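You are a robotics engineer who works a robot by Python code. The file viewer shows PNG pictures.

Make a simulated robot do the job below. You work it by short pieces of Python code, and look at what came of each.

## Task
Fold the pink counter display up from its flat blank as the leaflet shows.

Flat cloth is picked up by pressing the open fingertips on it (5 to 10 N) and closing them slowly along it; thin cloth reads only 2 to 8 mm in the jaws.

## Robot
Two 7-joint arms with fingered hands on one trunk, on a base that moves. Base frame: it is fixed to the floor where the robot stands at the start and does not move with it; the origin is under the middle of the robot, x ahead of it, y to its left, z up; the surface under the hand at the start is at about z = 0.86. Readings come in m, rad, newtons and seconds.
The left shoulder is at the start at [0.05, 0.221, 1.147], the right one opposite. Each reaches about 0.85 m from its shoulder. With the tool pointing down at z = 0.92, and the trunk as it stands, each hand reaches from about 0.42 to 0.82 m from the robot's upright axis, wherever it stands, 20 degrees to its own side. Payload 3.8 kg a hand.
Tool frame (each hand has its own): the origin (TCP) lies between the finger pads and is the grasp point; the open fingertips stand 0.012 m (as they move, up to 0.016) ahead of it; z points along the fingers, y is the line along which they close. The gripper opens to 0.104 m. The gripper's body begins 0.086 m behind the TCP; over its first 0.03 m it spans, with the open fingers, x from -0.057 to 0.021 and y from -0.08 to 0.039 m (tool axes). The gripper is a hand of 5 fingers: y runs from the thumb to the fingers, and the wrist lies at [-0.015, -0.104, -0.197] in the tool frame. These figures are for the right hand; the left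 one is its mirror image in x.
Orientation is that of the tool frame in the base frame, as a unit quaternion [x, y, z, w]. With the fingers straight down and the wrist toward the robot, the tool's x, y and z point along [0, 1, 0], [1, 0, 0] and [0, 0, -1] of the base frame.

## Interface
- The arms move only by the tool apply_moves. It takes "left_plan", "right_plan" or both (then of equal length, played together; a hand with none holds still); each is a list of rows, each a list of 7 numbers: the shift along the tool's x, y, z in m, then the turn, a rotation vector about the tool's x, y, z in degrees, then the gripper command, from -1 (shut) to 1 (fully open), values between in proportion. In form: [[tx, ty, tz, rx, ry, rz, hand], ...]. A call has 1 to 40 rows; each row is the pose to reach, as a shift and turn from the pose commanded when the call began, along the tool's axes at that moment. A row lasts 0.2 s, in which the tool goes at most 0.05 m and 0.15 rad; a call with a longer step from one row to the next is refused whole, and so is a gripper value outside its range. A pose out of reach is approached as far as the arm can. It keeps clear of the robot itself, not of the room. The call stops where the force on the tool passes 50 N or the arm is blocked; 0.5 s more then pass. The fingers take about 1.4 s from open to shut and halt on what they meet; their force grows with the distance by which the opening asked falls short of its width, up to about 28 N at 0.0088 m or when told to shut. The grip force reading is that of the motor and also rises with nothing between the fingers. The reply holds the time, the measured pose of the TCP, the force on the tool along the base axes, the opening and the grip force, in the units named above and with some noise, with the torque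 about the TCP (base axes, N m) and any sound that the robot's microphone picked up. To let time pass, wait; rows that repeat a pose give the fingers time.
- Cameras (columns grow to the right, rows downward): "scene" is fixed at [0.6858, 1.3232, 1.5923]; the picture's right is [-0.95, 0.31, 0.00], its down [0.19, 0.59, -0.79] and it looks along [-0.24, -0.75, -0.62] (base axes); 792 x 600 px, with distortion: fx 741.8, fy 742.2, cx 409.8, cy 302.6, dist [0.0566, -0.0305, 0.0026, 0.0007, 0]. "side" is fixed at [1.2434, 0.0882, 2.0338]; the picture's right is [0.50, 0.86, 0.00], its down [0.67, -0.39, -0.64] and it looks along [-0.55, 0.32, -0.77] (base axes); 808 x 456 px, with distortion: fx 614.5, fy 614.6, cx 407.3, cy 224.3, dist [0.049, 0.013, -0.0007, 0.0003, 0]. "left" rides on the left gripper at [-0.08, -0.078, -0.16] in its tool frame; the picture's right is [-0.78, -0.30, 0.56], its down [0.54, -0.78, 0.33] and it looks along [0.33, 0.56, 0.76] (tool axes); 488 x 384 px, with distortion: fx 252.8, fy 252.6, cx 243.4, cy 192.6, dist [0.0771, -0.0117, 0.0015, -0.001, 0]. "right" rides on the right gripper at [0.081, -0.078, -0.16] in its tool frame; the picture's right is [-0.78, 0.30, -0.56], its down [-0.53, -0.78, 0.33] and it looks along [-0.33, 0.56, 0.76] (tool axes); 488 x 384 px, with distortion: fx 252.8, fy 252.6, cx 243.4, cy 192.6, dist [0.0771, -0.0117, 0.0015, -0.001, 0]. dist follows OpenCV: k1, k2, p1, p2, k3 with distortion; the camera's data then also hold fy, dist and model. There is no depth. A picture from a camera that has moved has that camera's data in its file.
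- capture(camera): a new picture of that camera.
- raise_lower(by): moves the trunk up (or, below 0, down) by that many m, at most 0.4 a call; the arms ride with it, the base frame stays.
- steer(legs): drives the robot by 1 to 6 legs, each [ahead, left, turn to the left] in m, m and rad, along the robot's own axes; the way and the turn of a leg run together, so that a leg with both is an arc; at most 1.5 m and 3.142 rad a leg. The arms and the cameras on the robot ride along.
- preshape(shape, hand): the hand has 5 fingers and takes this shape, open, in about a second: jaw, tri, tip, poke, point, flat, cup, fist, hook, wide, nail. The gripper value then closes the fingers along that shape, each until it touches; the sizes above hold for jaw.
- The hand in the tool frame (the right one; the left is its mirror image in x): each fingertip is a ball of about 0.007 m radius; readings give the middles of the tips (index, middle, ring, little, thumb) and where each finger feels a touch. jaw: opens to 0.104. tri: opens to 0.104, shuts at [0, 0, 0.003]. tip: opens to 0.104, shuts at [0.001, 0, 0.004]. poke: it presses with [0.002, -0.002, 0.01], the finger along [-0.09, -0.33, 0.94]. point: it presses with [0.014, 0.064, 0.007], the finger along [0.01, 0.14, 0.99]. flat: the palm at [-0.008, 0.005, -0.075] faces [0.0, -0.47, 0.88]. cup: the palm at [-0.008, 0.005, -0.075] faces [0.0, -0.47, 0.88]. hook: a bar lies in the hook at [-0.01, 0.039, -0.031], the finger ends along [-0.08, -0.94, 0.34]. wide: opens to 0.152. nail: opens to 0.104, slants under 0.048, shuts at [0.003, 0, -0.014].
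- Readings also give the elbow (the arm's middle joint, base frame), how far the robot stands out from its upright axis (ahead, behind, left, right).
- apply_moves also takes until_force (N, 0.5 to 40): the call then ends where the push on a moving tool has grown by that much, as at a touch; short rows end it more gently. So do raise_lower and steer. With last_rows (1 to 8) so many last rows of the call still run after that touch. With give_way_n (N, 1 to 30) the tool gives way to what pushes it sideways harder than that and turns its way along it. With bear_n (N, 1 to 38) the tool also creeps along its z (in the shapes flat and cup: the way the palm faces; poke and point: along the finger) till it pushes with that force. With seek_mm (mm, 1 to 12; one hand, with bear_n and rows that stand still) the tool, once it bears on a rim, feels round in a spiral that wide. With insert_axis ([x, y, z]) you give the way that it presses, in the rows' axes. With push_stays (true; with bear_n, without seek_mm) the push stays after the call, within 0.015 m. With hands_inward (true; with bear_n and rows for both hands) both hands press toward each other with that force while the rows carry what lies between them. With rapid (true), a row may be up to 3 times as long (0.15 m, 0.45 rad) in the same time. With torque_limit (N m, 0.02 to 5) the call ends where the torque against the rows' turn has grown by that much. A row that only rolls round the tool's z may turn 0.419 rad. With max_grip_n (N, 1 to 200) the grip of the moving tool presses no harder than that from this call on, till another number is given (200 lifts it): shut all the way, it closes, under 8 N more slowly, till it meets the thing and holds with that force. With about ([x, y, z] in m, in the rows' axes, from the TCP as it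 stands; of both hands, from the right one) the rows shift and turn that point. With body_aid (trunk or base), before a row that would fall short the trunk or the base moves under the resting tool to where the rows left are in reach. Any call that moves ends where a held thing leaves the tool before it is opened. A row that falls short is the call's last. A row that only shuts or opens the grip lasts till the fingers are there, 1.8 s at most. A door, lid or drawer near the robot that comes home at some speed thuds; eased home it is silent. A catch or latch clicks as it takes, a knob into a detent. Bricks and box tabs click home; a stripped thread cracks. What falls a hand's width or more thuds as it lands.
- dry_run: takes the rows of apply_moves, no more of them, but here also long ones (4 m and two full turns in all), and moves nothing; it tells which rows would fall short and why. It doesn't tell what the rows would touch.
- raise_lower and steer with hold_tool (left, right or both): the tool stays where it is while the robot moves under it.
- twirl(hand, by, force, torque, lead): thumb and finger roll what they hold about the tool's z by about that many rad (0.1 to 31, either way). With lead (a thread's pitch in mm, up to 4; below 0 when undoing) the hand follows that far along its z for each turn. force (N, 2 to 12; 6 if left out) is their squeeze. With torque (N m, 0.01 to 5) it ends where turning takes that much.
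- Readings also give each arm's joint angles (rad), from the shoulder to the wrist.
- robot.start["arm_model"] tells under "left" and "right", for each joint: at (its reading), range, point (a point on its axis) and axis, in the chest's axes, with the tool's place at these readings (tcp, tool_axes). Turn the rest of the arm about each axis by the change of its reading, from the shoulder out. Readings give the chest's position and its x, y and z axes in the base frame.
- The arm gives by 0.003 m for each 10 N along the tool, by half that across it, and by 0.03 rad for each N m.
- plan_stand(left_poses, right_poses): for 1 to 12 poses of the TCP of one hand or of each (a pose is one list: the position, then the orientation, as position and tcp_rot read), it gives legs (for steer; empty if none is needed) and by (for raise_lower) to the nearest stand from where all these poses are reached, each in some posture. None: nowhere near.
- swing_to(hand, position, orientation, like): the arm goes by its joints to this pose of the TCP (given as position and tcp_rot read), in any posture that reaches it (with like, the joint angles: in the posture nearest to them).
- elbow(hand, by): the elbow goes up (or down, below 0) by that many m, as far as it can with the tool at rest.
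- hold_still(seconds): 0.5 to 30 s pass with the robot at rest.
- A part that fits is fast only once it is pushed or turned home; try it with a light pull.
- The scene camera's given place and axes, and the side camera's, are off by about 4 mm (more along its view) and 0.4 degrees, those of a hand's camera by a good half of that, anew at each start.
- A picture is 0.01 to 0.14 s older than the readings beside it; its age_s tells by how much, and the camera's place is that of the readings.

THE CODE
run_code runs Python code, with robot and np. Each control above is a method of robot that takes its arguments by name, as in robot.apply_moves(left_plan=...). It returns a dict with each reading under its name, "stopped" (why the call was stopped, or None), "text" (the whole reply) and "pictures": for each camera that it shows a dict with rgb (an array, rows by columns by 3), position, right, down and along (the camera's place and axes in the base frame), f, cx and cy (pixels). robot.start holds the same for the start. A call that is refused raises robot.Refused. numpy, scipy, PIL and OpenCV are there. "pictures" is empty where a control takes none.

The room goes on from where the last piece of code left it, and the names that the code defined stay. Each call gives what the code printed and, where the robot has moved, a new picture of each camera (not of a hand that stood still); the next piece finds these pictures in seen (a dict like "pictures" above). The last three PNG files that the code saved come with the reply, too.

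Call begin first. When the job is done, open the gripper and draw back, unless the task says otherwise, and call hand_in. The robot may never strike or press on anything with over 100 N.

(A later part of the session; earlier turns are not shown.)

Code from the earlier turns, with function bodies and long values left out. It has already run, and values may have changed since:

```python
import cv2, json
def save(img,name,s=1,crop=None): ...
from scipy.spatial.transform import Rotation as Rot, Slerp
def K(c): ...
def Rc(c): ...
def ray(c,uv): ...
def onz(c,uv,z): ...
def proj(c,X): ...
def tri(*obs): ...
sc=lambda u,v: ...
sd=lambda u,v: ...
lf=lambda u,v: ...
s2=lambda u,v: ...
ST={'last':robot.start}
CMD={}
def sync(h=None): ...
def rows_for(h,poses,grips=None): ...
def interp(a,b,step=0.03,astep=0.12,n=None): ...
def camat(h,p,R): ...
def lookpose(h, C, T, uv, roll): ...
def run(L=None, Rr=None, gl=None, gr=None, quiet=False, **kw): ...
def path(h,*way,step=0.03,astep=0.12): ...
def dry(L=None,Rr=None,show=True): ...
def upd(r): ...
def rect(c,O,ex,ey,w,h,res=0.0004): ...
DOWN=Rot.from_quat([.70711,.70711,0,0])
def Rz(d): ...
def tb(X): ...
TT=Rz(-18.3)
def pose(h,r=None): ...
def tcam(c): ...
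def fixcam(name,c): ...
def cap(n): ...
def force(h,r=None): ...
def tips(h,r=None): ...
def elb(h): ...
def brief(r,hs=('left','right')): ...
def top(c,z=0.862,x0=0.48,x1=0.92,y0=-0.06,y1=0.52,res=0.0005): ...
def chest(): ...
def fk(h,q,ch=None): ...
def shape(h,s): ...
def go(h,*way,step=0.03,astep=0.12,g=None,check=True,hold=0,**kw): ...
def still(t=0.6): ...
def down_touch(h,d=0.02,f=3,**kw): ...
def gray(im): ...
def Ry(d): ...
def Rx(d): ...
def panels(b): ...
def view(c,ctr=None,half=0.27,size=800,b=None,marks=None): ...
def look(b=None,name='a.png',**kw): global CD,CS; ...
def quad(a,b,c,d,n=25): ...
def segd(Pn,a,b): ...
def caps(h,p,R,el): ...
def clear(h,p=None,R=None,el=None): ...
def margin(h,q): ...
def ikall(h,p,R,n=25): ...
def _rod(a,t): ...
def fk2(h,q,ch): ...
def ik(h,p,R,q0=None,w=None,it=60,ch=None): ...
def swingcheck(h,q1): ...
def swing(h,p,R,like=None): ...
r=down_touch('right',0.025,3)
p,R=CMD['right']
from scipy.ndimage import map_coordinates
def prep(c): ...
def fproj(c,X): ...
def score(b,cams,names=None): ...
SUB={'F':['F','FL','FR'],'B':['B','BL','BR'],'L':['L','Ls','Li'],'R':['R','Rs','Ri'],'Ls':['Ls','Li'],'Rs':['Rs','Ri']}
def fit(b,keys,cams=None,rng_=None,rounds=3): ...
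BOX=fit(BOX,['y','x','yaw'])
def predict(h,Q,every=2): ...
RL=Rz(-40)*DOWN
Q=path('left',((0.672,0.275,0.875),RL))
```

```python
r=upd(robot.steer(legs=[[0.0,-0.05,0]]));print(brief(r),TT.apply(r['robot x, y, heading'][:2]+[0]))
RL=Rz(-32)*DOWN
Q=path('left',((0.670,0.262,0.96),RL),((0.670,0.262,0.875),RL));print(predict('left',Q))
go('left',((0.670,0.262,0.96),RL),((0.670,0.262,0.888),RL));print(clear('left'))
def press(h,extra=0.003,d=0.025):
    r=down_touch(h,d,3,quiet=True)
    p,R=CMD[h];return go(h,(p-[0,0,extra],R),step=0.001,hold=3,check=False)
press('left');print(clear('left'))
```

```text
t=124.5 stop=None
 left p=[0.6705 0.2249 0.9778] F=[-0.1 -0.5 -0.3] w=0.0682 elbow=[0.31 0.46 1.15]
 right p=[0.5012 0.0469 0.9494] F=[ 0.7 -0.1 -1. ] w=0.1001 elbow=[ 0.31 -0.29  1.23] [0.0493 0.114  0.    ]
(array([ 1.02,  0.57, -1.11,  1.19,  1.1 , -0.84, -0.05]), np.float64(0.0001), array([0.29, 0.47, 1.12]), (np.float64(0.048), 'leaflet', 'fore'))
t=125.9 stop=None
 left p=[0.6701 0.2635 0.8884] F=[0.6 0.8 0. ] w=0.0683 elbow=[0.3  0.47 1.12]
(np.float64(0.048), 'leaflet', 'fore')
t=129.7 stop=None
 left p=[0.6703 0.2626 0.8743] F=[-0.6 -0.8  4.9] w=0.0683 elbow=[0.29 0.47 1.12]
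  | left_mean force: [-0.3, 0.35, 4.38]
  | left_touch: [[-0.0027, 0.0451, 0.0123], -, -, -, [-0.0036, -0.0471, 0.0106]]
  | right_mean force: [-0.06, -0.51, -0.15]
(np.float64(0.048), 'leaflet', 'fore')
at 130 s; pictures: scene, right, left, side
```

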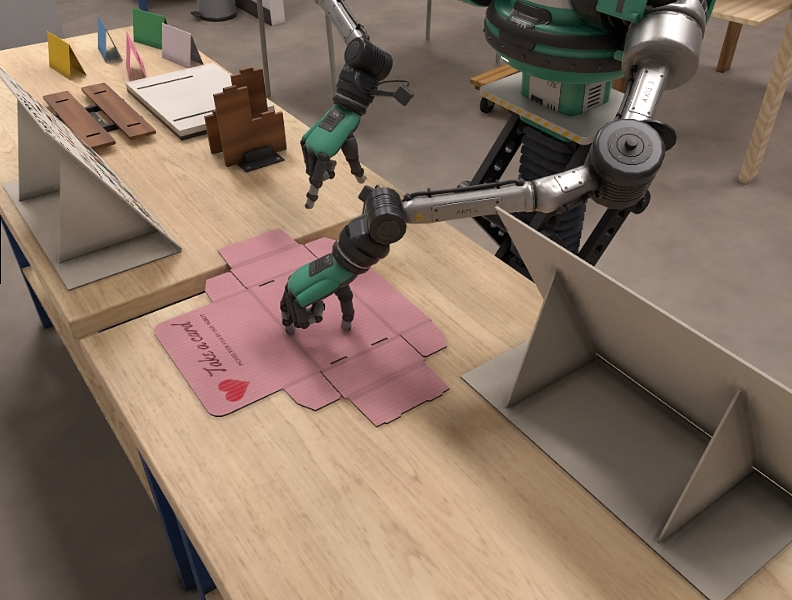

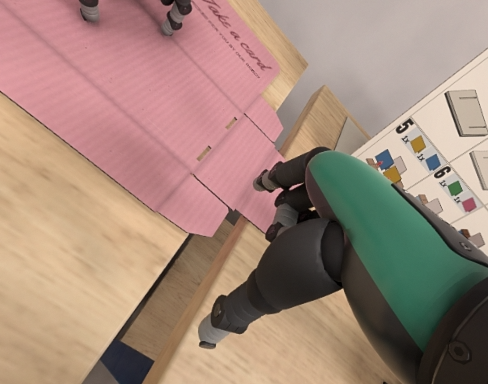

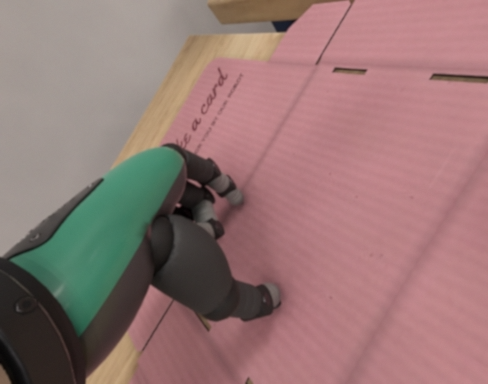

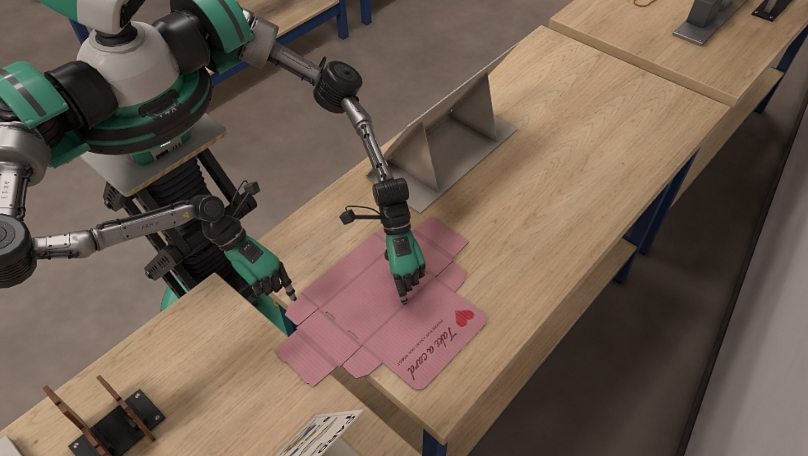

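```python
p,R=CMD['left'];go('left',(p-[0,0,0.004],R),step=0.001,hold=3,check=False)
def at(h,pt,R,off):
    return (np.array(pt,float)-R.apply(off),R)
TH_R=np.array([0.0008,-0.032,-0.0136])
RN=Rz(10)*Ry(-4)*DOWN
go('right',at('right',(0.497,0.14,0.92),RN,TH_R),g=-0.05,hold=3,quiet=True)
go('right',at('right',(0.497,0.14,0.878),RN,TH_R),quiet=True)
press('right',0.002);print(tips('right')[[0,4]])
for i in range(6):
    p,R=CMD['right'];r=go('right',(p+[0.003,0,0],R),step=0.001,hold=3,check=False,quiet=True)
    print(tips('right')[4],TT.apply(r['right_mean force']).round(1),r.get('right_touch'))
look(BOX,ctr=(0.53,0.15,0.87),half=0.09)
save(cap('right')['rgb'],'b.png',4,(130,200,330,384))
```

```text
t=131.4 stop=None
 left p=[0.6698 0.2619 0.8741] F=[-2.2  0.2  9.8] w=0.0674 elbow=[0.29 0.47 1.11]
  | left_mean force: [-0.97, -0.06, 9.55]
  | left_touch: [[-0.0017, 0.0455, 0.0107], -, -, -, [-0.0038, -0.047, 0.0114]]
  | right_mean force: [0.43, -0.13, 0.23]
t=138.5 stop=None
 right p=[0.5315 0.1455 0.8559] F=[0.2 0.6 5.5] w=0.0494 elbow=[ 0.34 -0.19  1.17]
  | left_mean force: [0.06, 0.04, 0.62]
  | left_touch: [[-0.0028, 0.044, 0.0116], -, -, -, [-0.004, -0.0457, 0.0109]]
  | right_mean force: [-0.62, -0.44, 5.81]
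  | right_touch: [[0.0038, 0.0289, -0.0042], -, -, -, [-0.0034, -0.0259, -0.0043]]
[[0.5613 0.1513 0.8702]
 [0.4994 0.1414 0.8681]]
[0.4999 0.142  0.8684] [-1.5 -0.5  6. ] [None, None, None, None, [-0.0029, -0.0292, -0.0042]]
[0.5024 0.1422 0.8682] [-2.1 -0.4  5.2] [None, None, None, None, [-0.0029, -0.0274, -0.0051]]
[0.5059 0.1422 0.8677] [-2.1 -0.1  5.8] [None, None, None, None, [-0.0036, -0.0286, -0.0054]]
[0.5083 0.1415 0.8687] [-2.6  0.4  5. ] [None, None, None, None, [-0.0029, -0.0282, -0.0048]]
[0.5101 0.141  0.868 ] [-3.3 -0.1  6.9] [None, None, None, None, [-0.0033, -0.0279, -0.0046]]
[0.5126 0.1403 0.8691] [-3.7  0.6  7.2] [None, None, None, None, [-0.0021, -0.0287, -0.0054]]
at 149 s; pictures: scene, right, side, a.png, b.png
```

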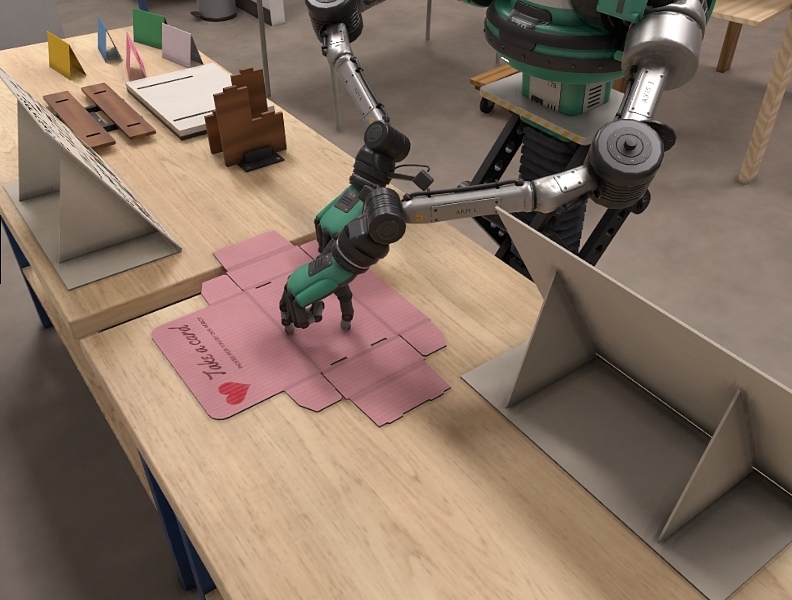

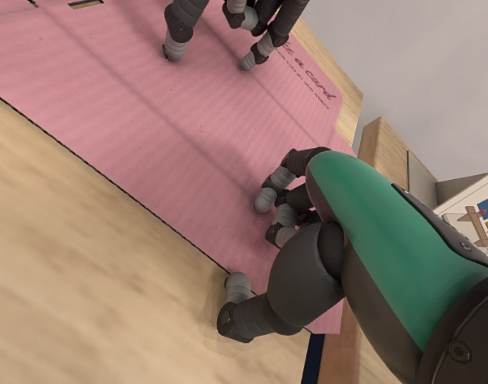

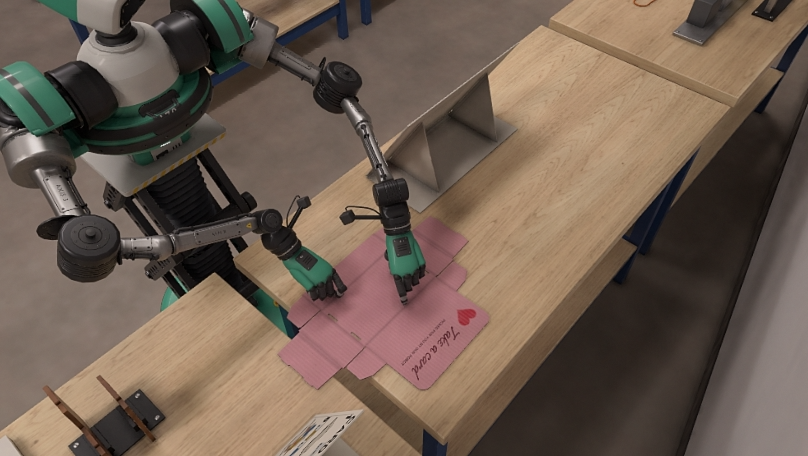

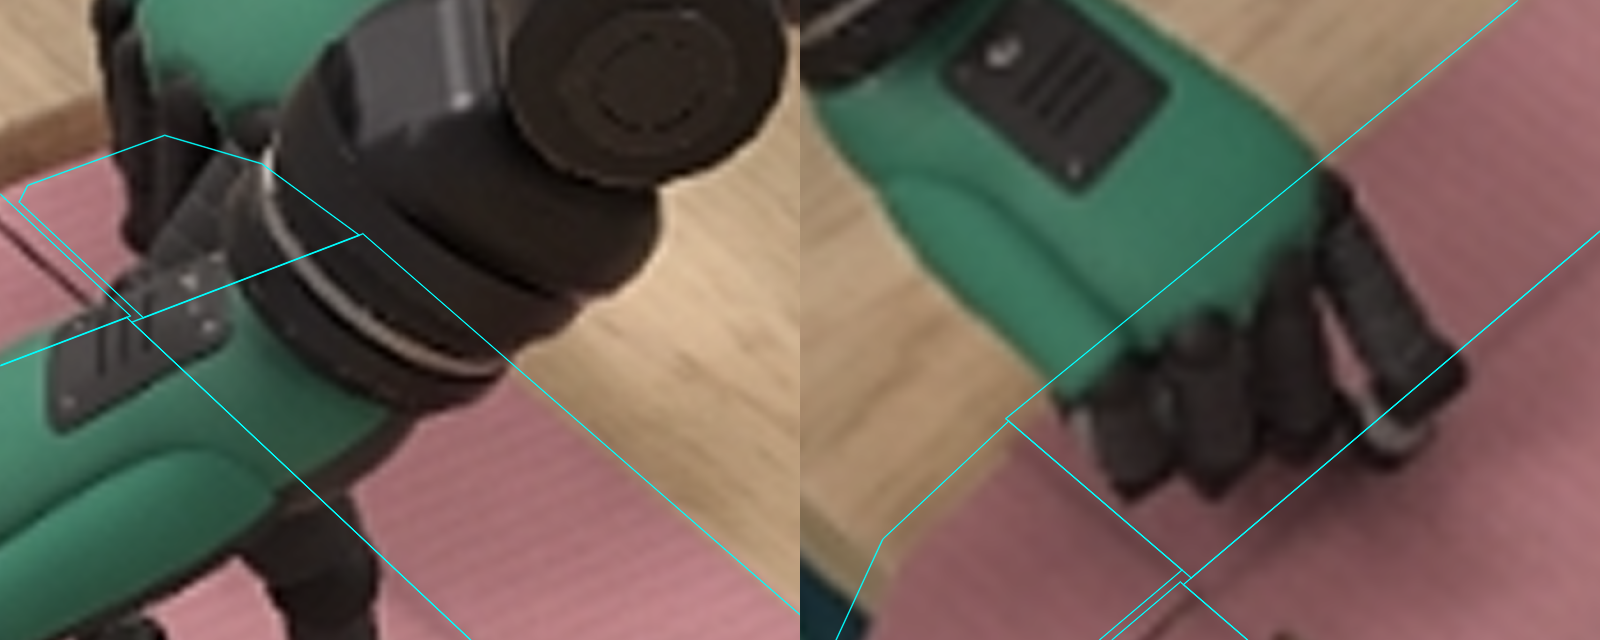

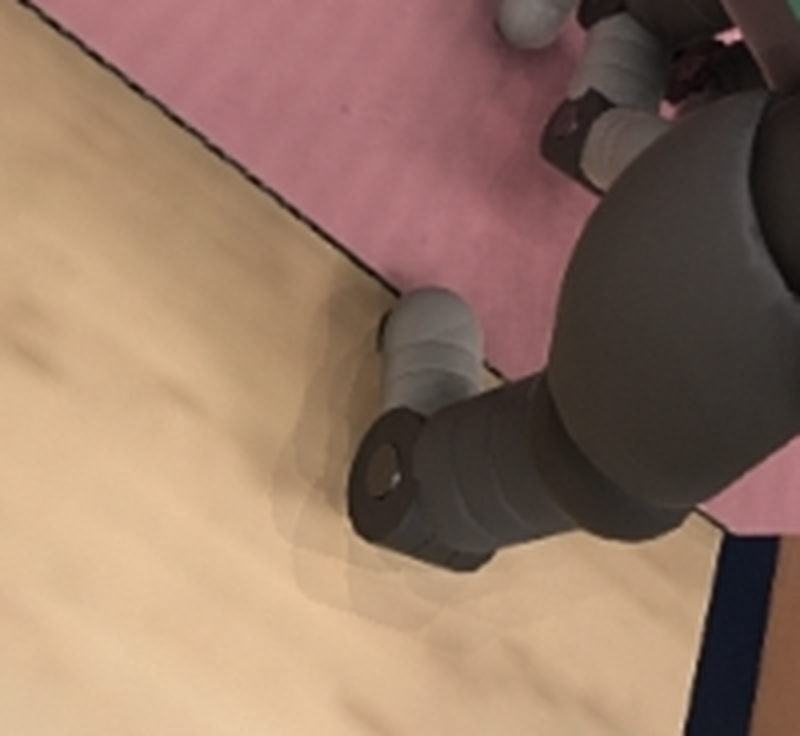

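```python
def mf(h,r=None):
    r=r or ST['last'];return TT.apply(r[h+'_mean force']).round(1)
def hold(h,n=12,rows=8):
    sync(h);return go(h,CMD[h],hold=rows,bear_n=n,push_stays=True,check=False)
hold('left',12)
for d in ([0.002,0,0],[0.002,0,0],[0.001,0,0.003],[0.001,0,0.003],[0.001,0,0.004]):
    p,R=CMD['right'];r=go('right',(p+d,R),step=0.001,hold=3,check=False,quiet=True)
    print(tips('right')[4],mf('right'),mf('left'),r.get('right_touch'))
save(np.hstack([cap('right')['rgb'],cap('left')['rgb']]),'b.png',1.8)
```

```text
t=151.2 stop=None
 left p=[0.6722 0.2608 0.8756] F=[-2.6  3.  12.4] w=0.068 elbow=[0.29 0.47 1.11]
  | left_mean force: [-2.15, 1.0, 10.77]
  | left_touch: [[-0.0025, 0.0446, 0.0127], -, -, -, [-0.0029, -0.0475, 0.0117]]
  | right_mean force: [-2.22, -0.09, 5.33]
  | right_touch: [-, -, -, -, [-0.0029, -0.0281, -0.0051]]
[0.5147 0.1415 0.8689] [-3.6  0.1  6. ] [-1.6  2.2 11. ] [None, None, None, None, [-0.0042, -0.0278, -0.005]]
[0.5173 0.1419 0.8691] [-4.4 -0.8  6. ] [-0.7  0.8 12.1] [None, None, None, None, [-0.0029, -0.0282, -0.0055]]
[0.5169 0.1402 0.8685] [-2.9  0.2  1. ] [ 0.6 -0.  11.6] [None, None, None, None, [-0.0029, -0.0276, -0.0055]]
[0.5198 0.1397 0.8699] [-3.4 -0.8 -0.6] [ 1.6 -0.4 11.6] [None, None, None, None, [-0.003, -0.0267, -0.0053]]
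[0.5208 0.1419 0.8755] [-1.2 -0.  -0.3] [ 1.3 -0.7 12.1] None
at 160 s; pictures: scene, right, left, side, b.png
```

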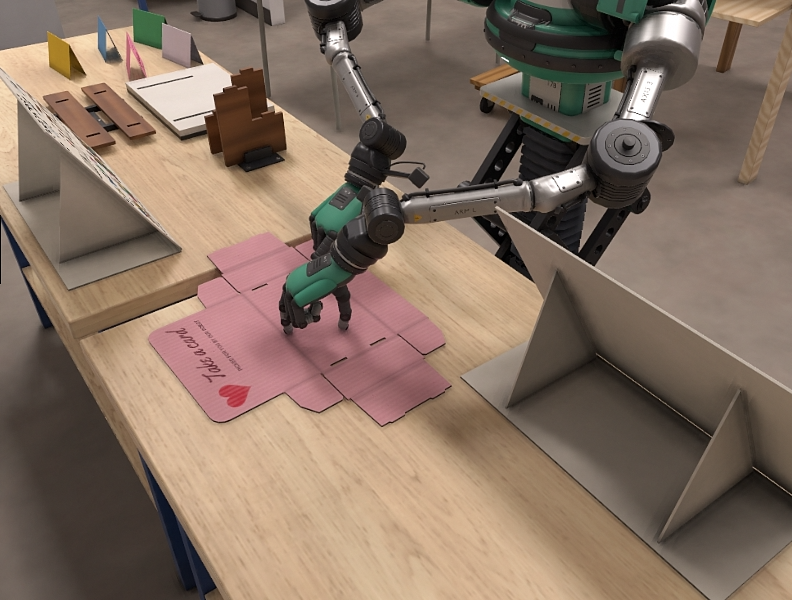

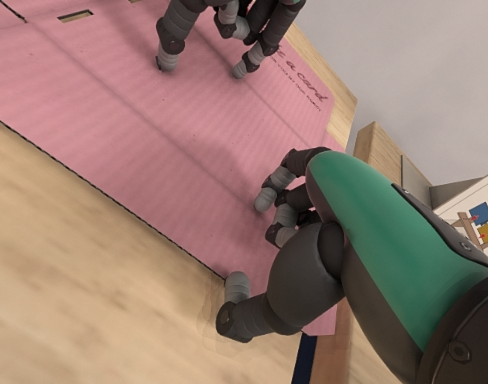

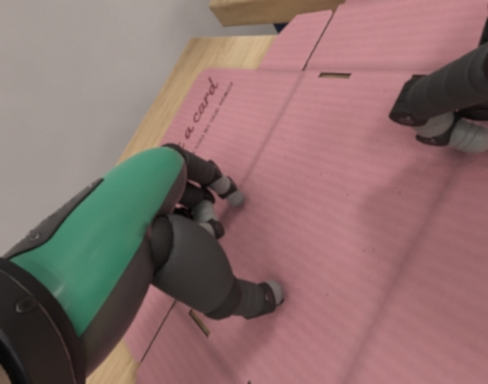

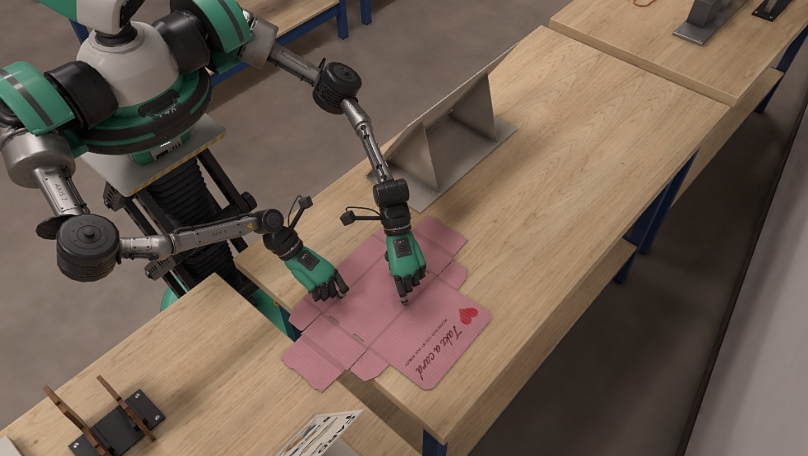

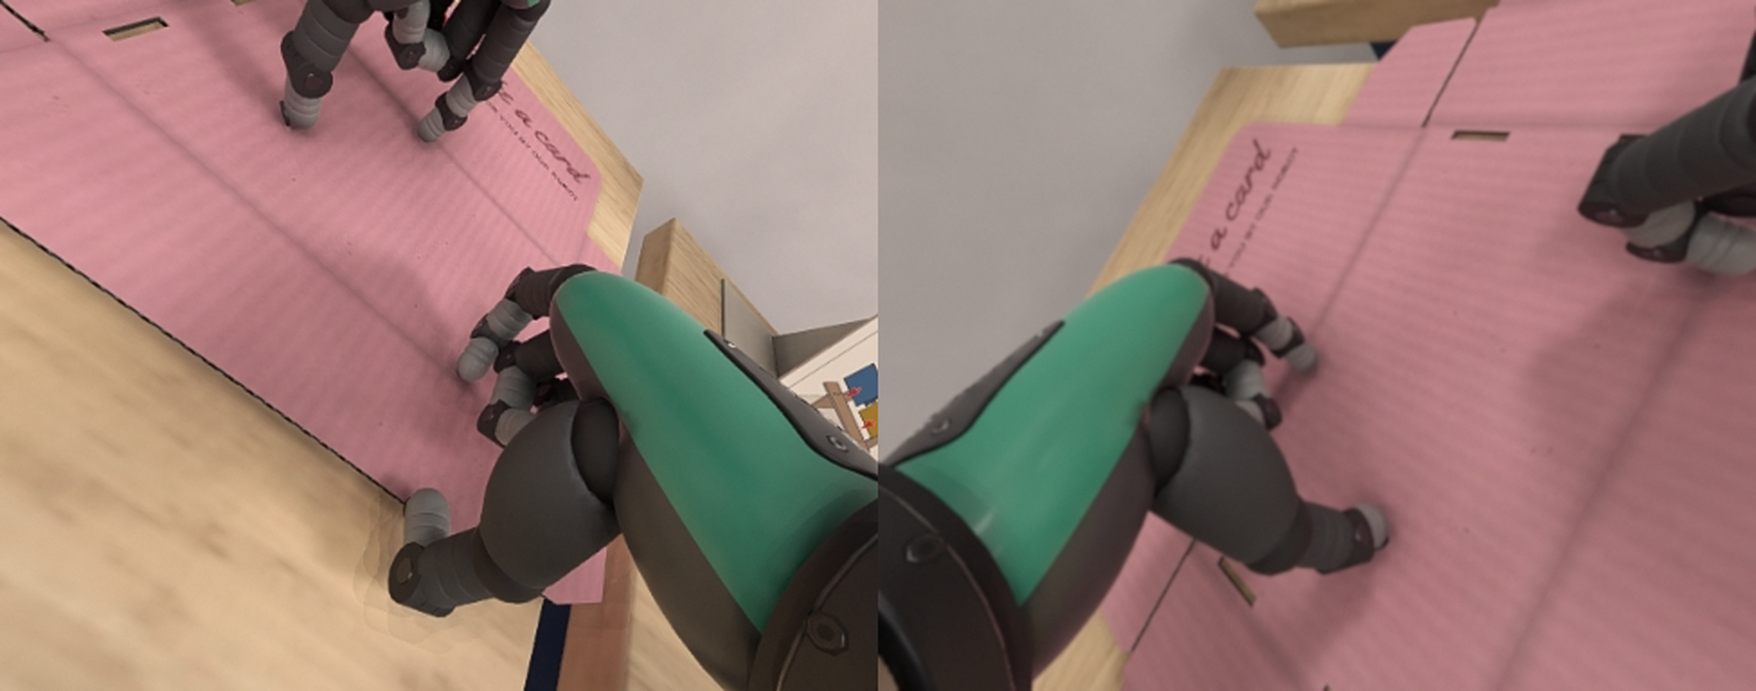

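```python
look();CR=cap('right');BOX.update(yaw=3,x=0.649,y=0.222)
BOX=fit(BOX,['yaw','x','y']);BOX=fit(BOX,['F'],[CS,CD,CR],{'F':12})
def loc(X,b=None):
    b=b or BOX;return Rz(-b['yaw']).apply(np.array(X)-[b['x'],b['y'],b['z']])
def glo(X,b=None):
    b=b or BOX;return Rz(b['yaw']).apply(np.array(X,float))+[b['x'],b['y'],b['z']]
print(loc(tips('right')[4]))
for d in ([0.001,0,0.005],[0.0015,0,0.005]):
    p,R=CMD['right'];r=go('right',(p+d,R),step=0.001,hold=3,check=False,quiet=True)
    print(loc(tips('right')[4]),mf('right'),mf('left'),r.get('right_touch'))
look();CR=cap('right');BOX=fit(BOX,['F'],[CS,CD,CR],{'F':20});look(BOX)
save(np.hstack([CR['rgb'],cap('left')['rgb']]),'b.png',1.8)
```

```text
{'yaw': 2.5, 'x': 0.6513, 'y': 0.222}
{'F': 3.0}
[-0.1339 -0.0745  0.013 ]
[-0.1339 -0.0755  0.0203] [-0.1 -0.1 -0. ] [ 0.4  0.3 12.5] None
[-0.1313 -0.075   0.0231] [-0.   0.1  0. ] [ 0.9 -0.5 12.2] None
{'F': -1.0}
at 164 s; pictures: scene, right, left, side, a.png, b.png
```

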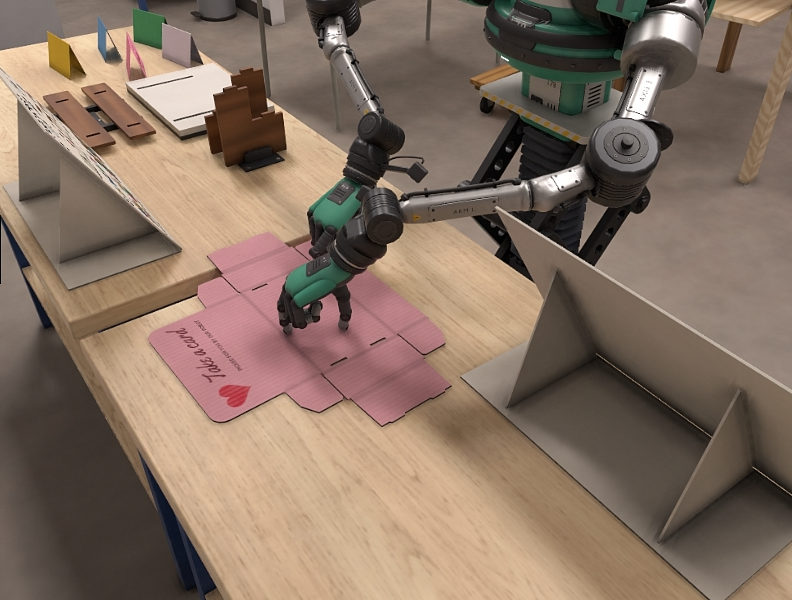

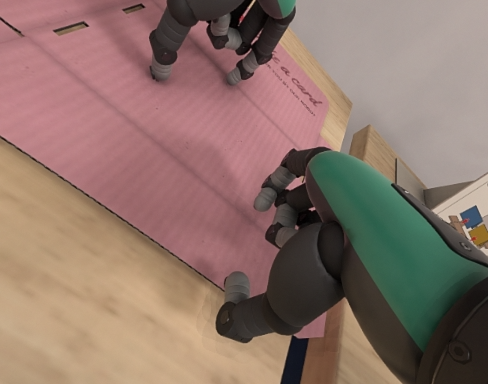

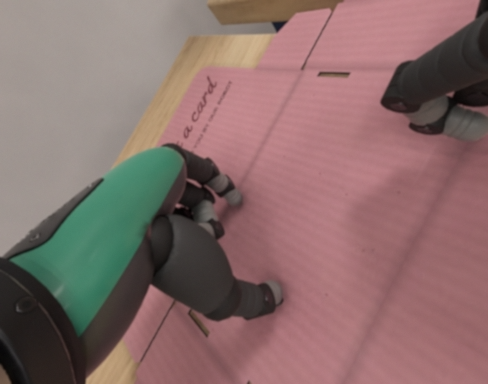

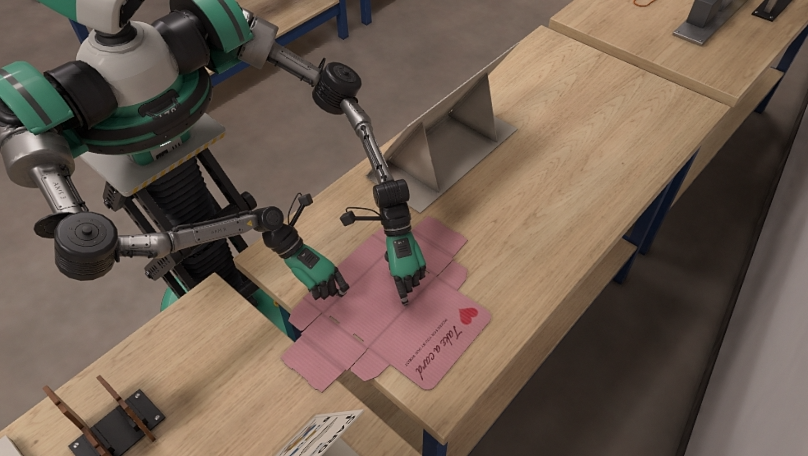

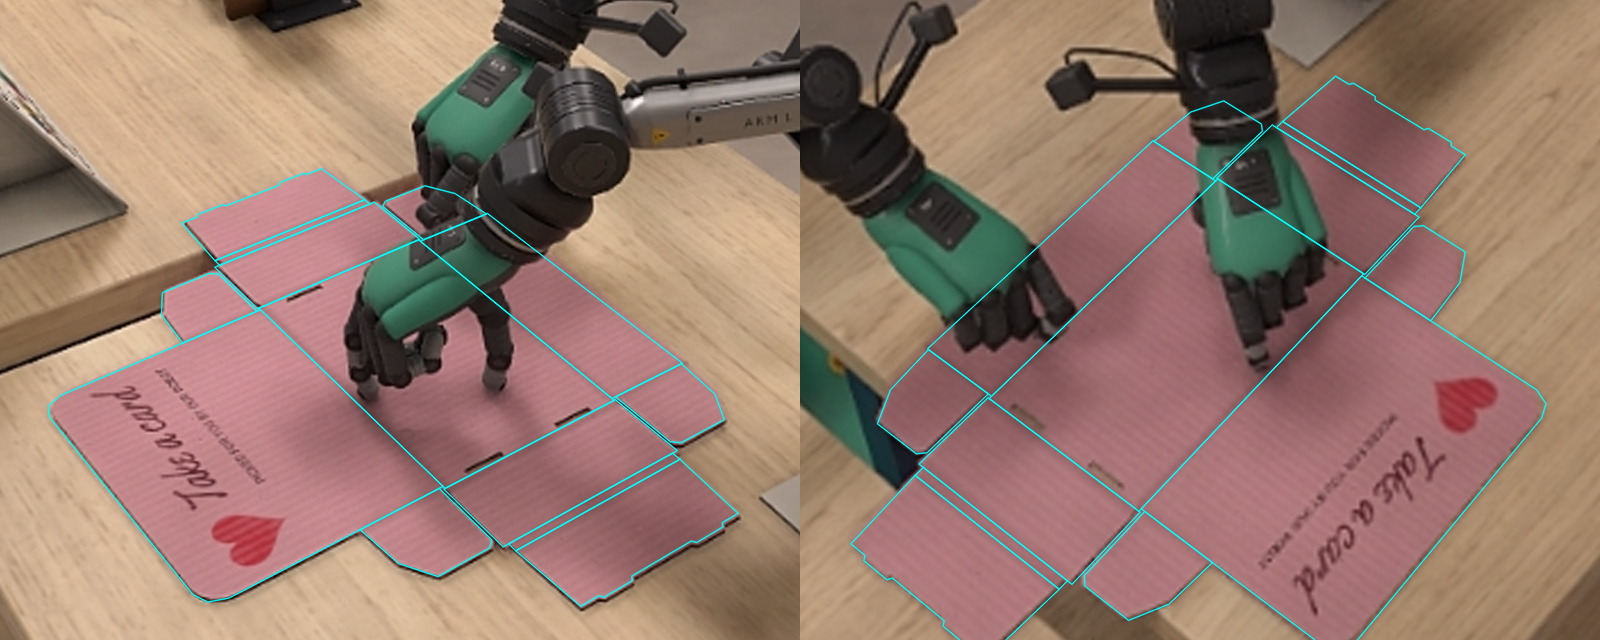

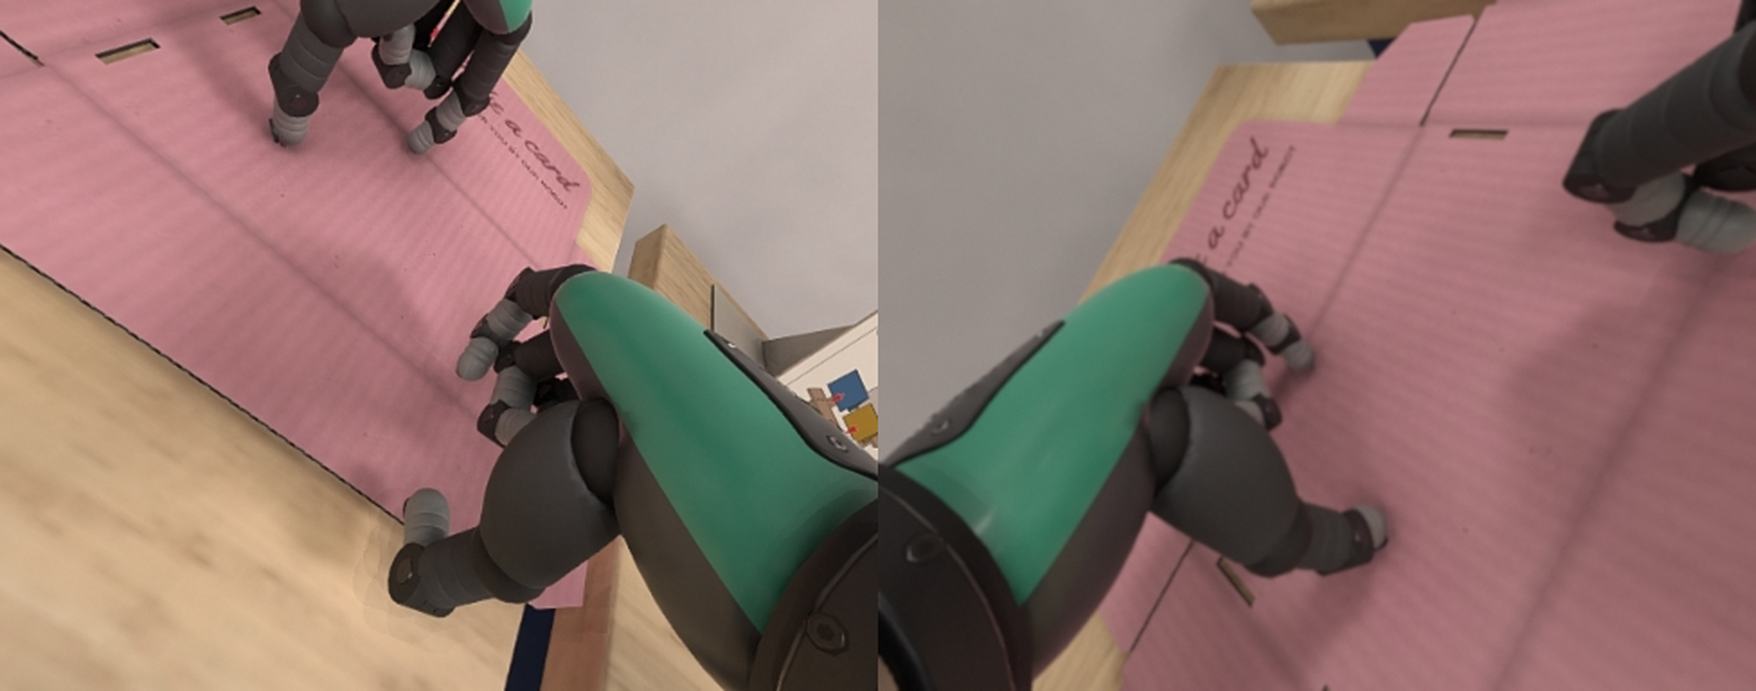

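```python
BOX['F']=0
go('right',((0.5,0.06,0.97),DOWN),quiet=True)
sync('left');p,R=CMD['left']
go('left',(p+[0,0,0.03],R),((0.58,0.33,1.08),Rz(-20)*DOWN),((0.52,0.36,1.15),Rz(-20)*DOWN),quiet=True);print(clear('left'))
r=shape('right','flat');print(r['right_fingertips'])
ft=np.array(r['right_fingertips']);off=ft[:3].mean(0)
RF=Rz(2.5)*DOWN
print(RF.apply(ft))
```

```text
(np.float64(0.105), 'leaflet', 'palm')
[[0.0105, 0.0941, -0.0221], [-0.0093, 0.1042, -0.0171], [-0.0331, 0.0892, -0.0159], [-0.055, 0.0658, -0.0267], [0.0502, 0.0515, -0.0457]]
[[ 0.0936  0.0146  0.0221]
 [ 0.1045 -0.0047  0.0171]
 [ 0.0906 -0.0292  0.0159]
 [ 0.0681 -0.0521  0.0267]
 [ 0.0493  0.0524  0.0457]]
at 170 s; pictures: scene, right, left, side
```

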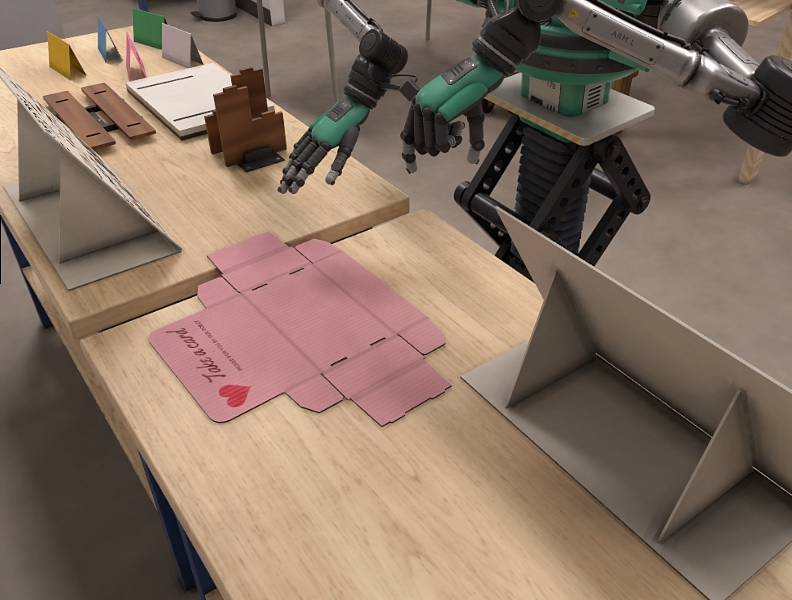

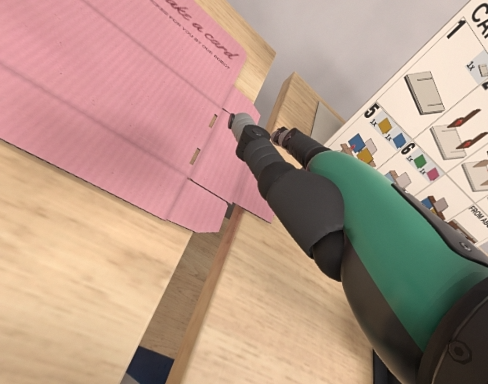

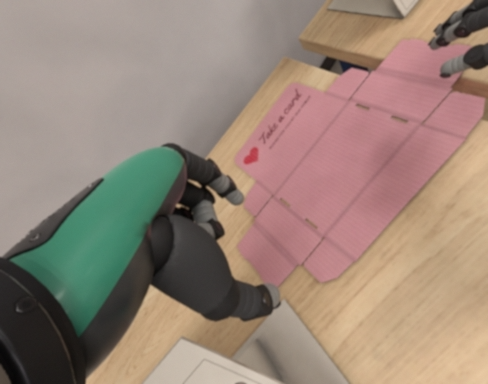

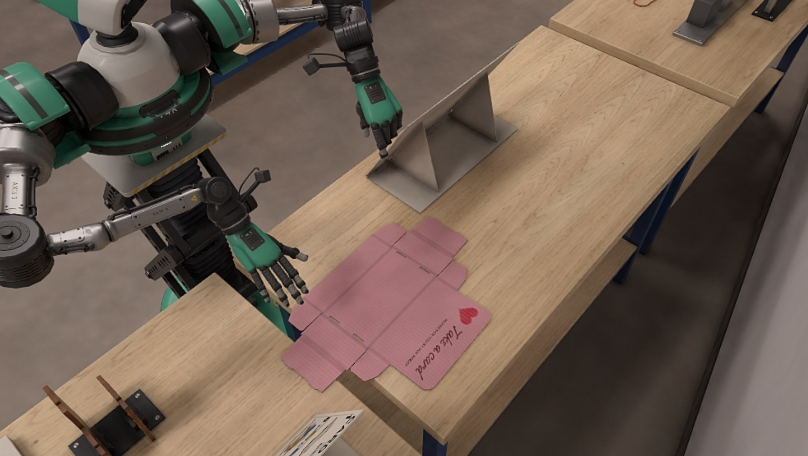

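```python
def level(R,pts3):
    w=R.apply(pts3);n=np.cross(w[1]-w[0],w[2]-w[0]);n/=np.linalg.norm(n);n*=np.sign(n[2])
    ax=np.cross(n,[0,0,1.]);return Rot.from_rotvec(ax/np.linalg.norm(ax)*np.arccos(n[2]))*R
RF0=level(DOWN,ft[:3]);print(RF0.apply(ft-off));FOFF=off
RF=Rz(2.5)*RF0
c=np.array([0.675,0.222,0.0])
go('right',at('right',c+[-0.03,-0.03,0.93],RF,off),at('right',c+[0,0,0.882],RF,off),quiet=True)
press('right',0.005)
p,R=CMD['right'];c0_=p+R.apply(off)
go('right',at('right',c0_+[-0.01,-0.025,0],RF0,off),step=0.004,hold=2)
look();BOX.update(x=0.641,y=0.198,yaw=0);BOX=fit(BOX,['y','x','yaw'],rng_={'y':0.025,'x':0.015});look(BOX)
```

```text
[[-0.0021  0.0214  0.    ]
 [ 0.0085  0.0012 -0.    ]
 [-0.0064 -0.0227 -0.    ]
 [-0.0316 -0.0429  0.0099]
 [-0.0475  0.0638  0.0093]]
t=178.0 stop=None
 right p=[0.5831 0.2259 0.8256] F=[-0.7 -1.   5. ] w=0.096 elbow=[ 0.31 -0.05  1.09]
  | left_mean force: [-0.04, 0.1, 0.07]
  | right_mean force: [-0.04, -0.38, 5.68]
  | right_touch: [[0.012, 0.0947, -0.0206], [-0.0101, 0.1056, -0.0152], -, -, -]
t=179.7 stop=None
 right p=[0.5737 0.2051 0.8274] F=[1.1 2.2 6.9] w=0.096 elbow=[ 0.32 -0.08  1.09]
  | left_mean force: [-0.07, -0.2, -0.4]
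  | right_mean force: [0.32, 2.73, 7.37]
  | right_touch: [[0.012, 0.0949, -0.0199], [-0.0102, 0.1039, -0.0142], -, -, -]
{'y': 0.2136, 'x': 0.6448, 'yaw': 2.5}
at 180 s; pictures: scene, right, side, a.png
```

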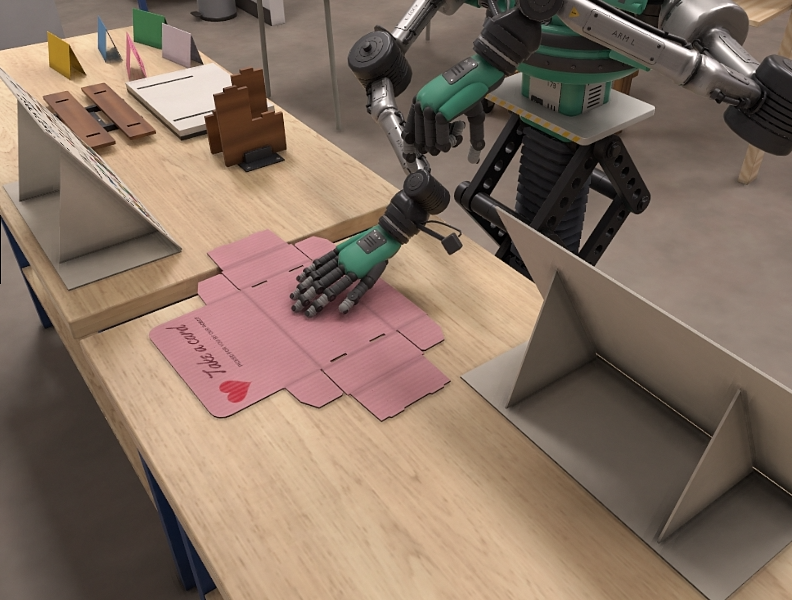

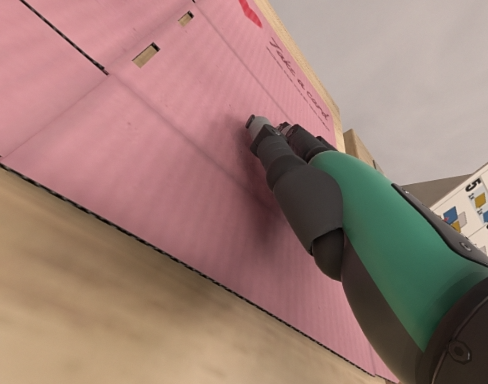

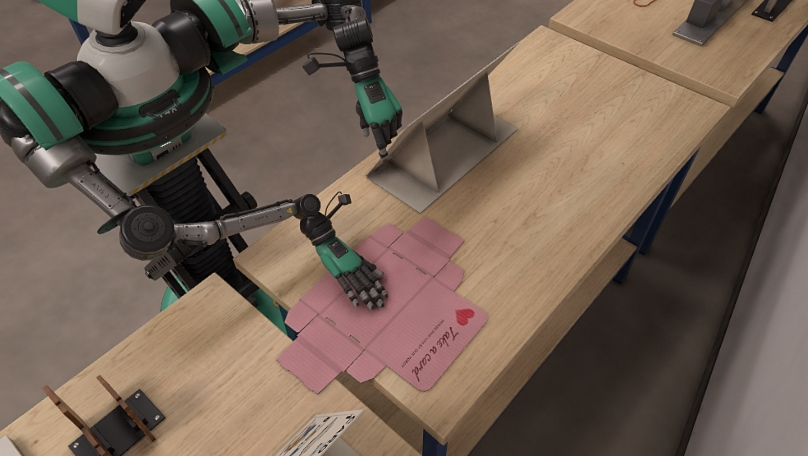

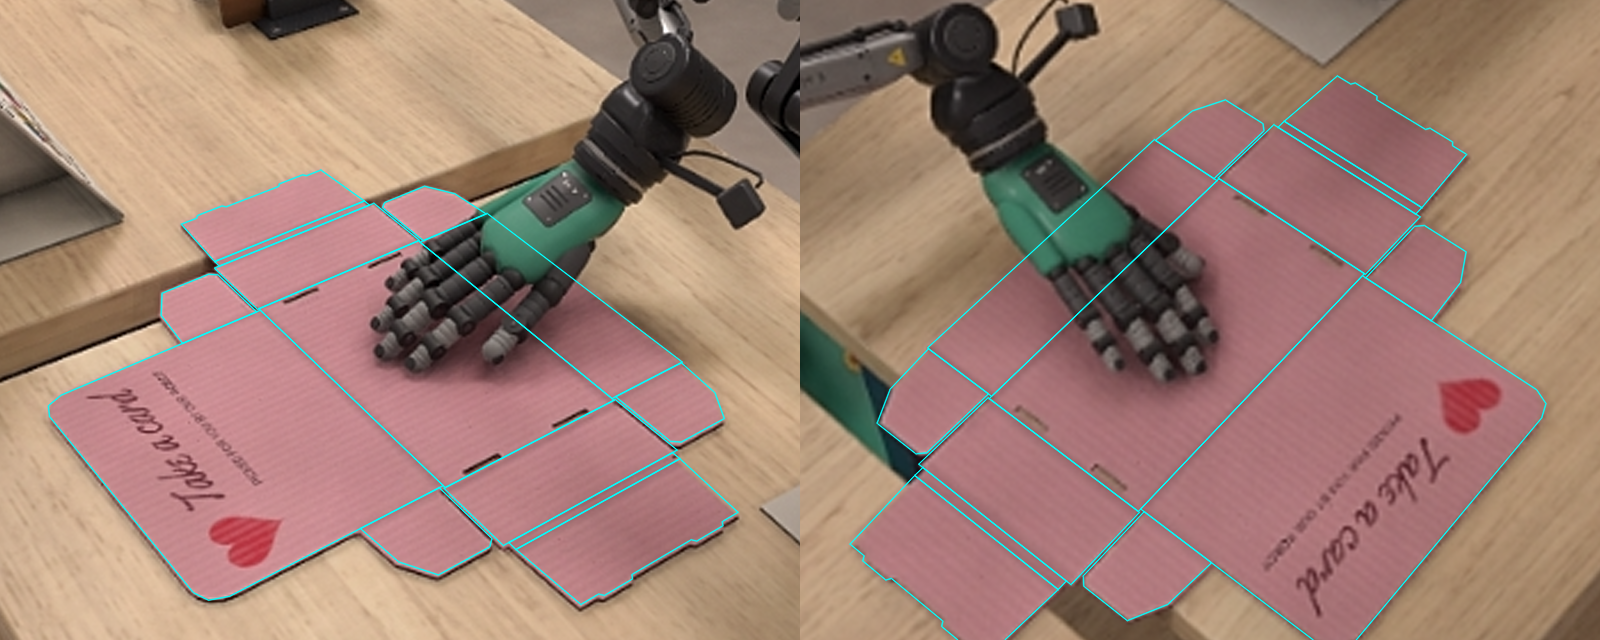

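```python
print(tips('right')[:3])
p,R=CMD['right']
go('right',(p+[-0.03,-0.015,0],R),step=0.004,hold=2);print(tips('right')[:3])
look();b=dict(BOX);b.update(x=BOX['x']-0.015,y=BOX['y']-0.008);BOX=fit(b,['x','y','yaw'],rng_={'y':0.015,'x':0.02});look(BOX)
```

```text
[[0.6626 0.2236 0.8683]
 [0.6739 0.1999 0.8677]
 [0.6643 0.1787 0.8745]]
t=182.4 stop=None
 right p=[0.5426 0.189  0.8281] F=[1.6 1.  6.8] w=0.0002 elbow=[ 0.31 -0.11  1.08]
  | left_mean force: [0.17, -0.05, 0.16]
  | right_mean force: [0.91, 0.87, 6.61]
  | right_touch: [[0.0132, 0.0963, -0.0201], [-0.0102, 0.1045, -0.0152], -, -, -]
[[0.6332 0.2065 0.8681]
 [0.6428 0.1843 0.8688]
 [0.6331 0.1621 0.8752]]
{'x': 0.6374, 'y': 0.2092, 'yaw': 1.9}
at 182 s; pictures: scene, right, side, a.png
```

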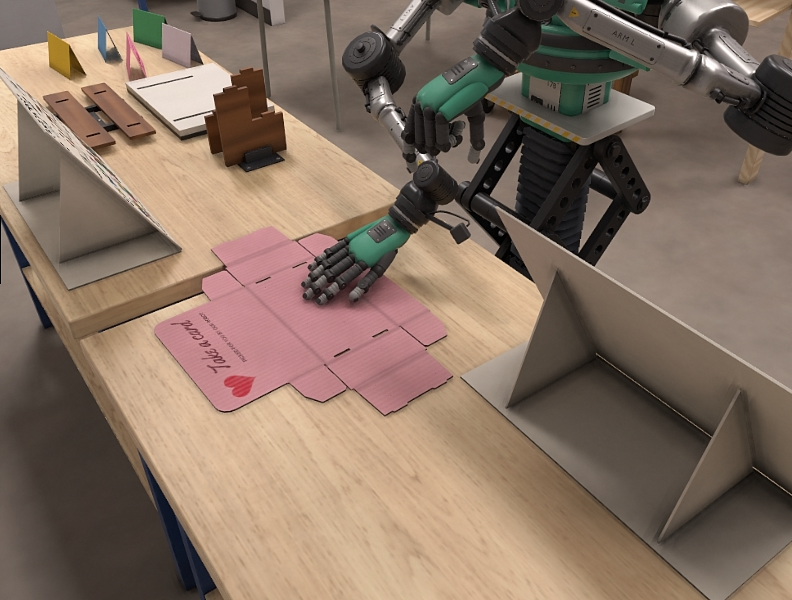

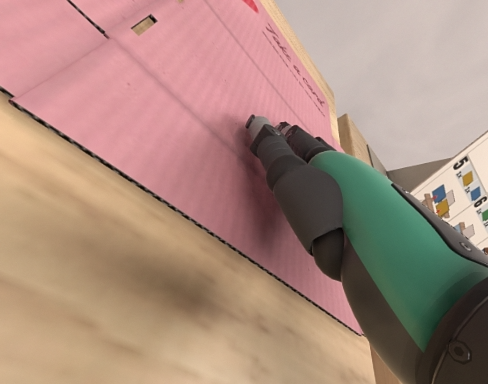

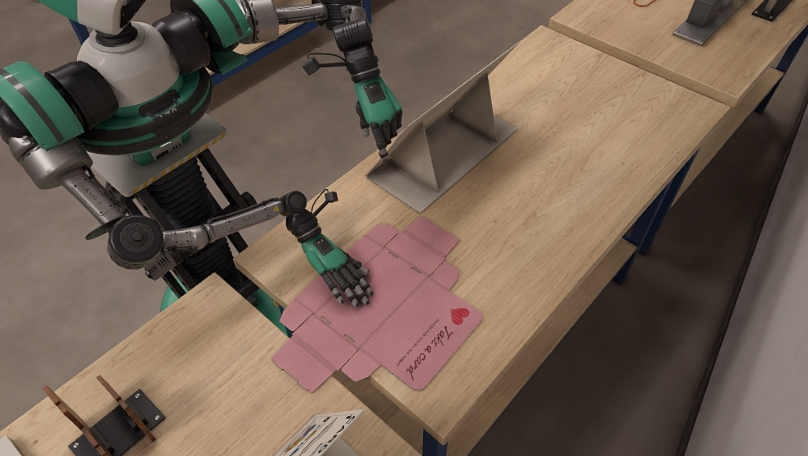

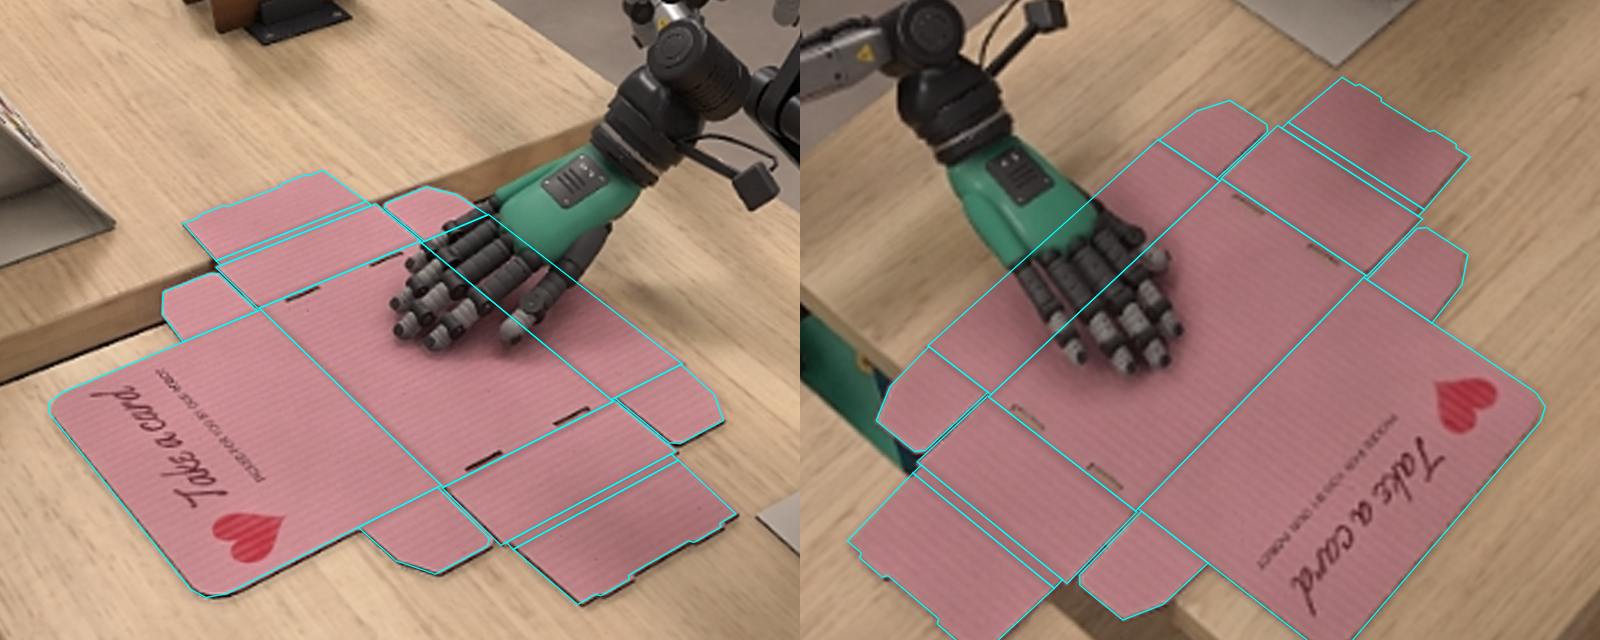

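```python
save(np.hstack([CS['rgb'][200:450,130:480],seen['scene']['rgb'][200:450,130:480]]),'b.png',2.3)
p,R=CMD['right']
go('right',(p+[0,0,0.02],R),(p+[-0.1,-0.1,0.12],DOWN),quiet=True)
look();BOX=fit(BOX,['x','y','yaw'],rng_={'y':0.015,'x':0.02});look(BOX)
```

```text
{'x': 0.6343, 'y': 0.2083, 'yaw': 2.1}
at 184 s; pictures: scene, right, side, b.png, a.png
```

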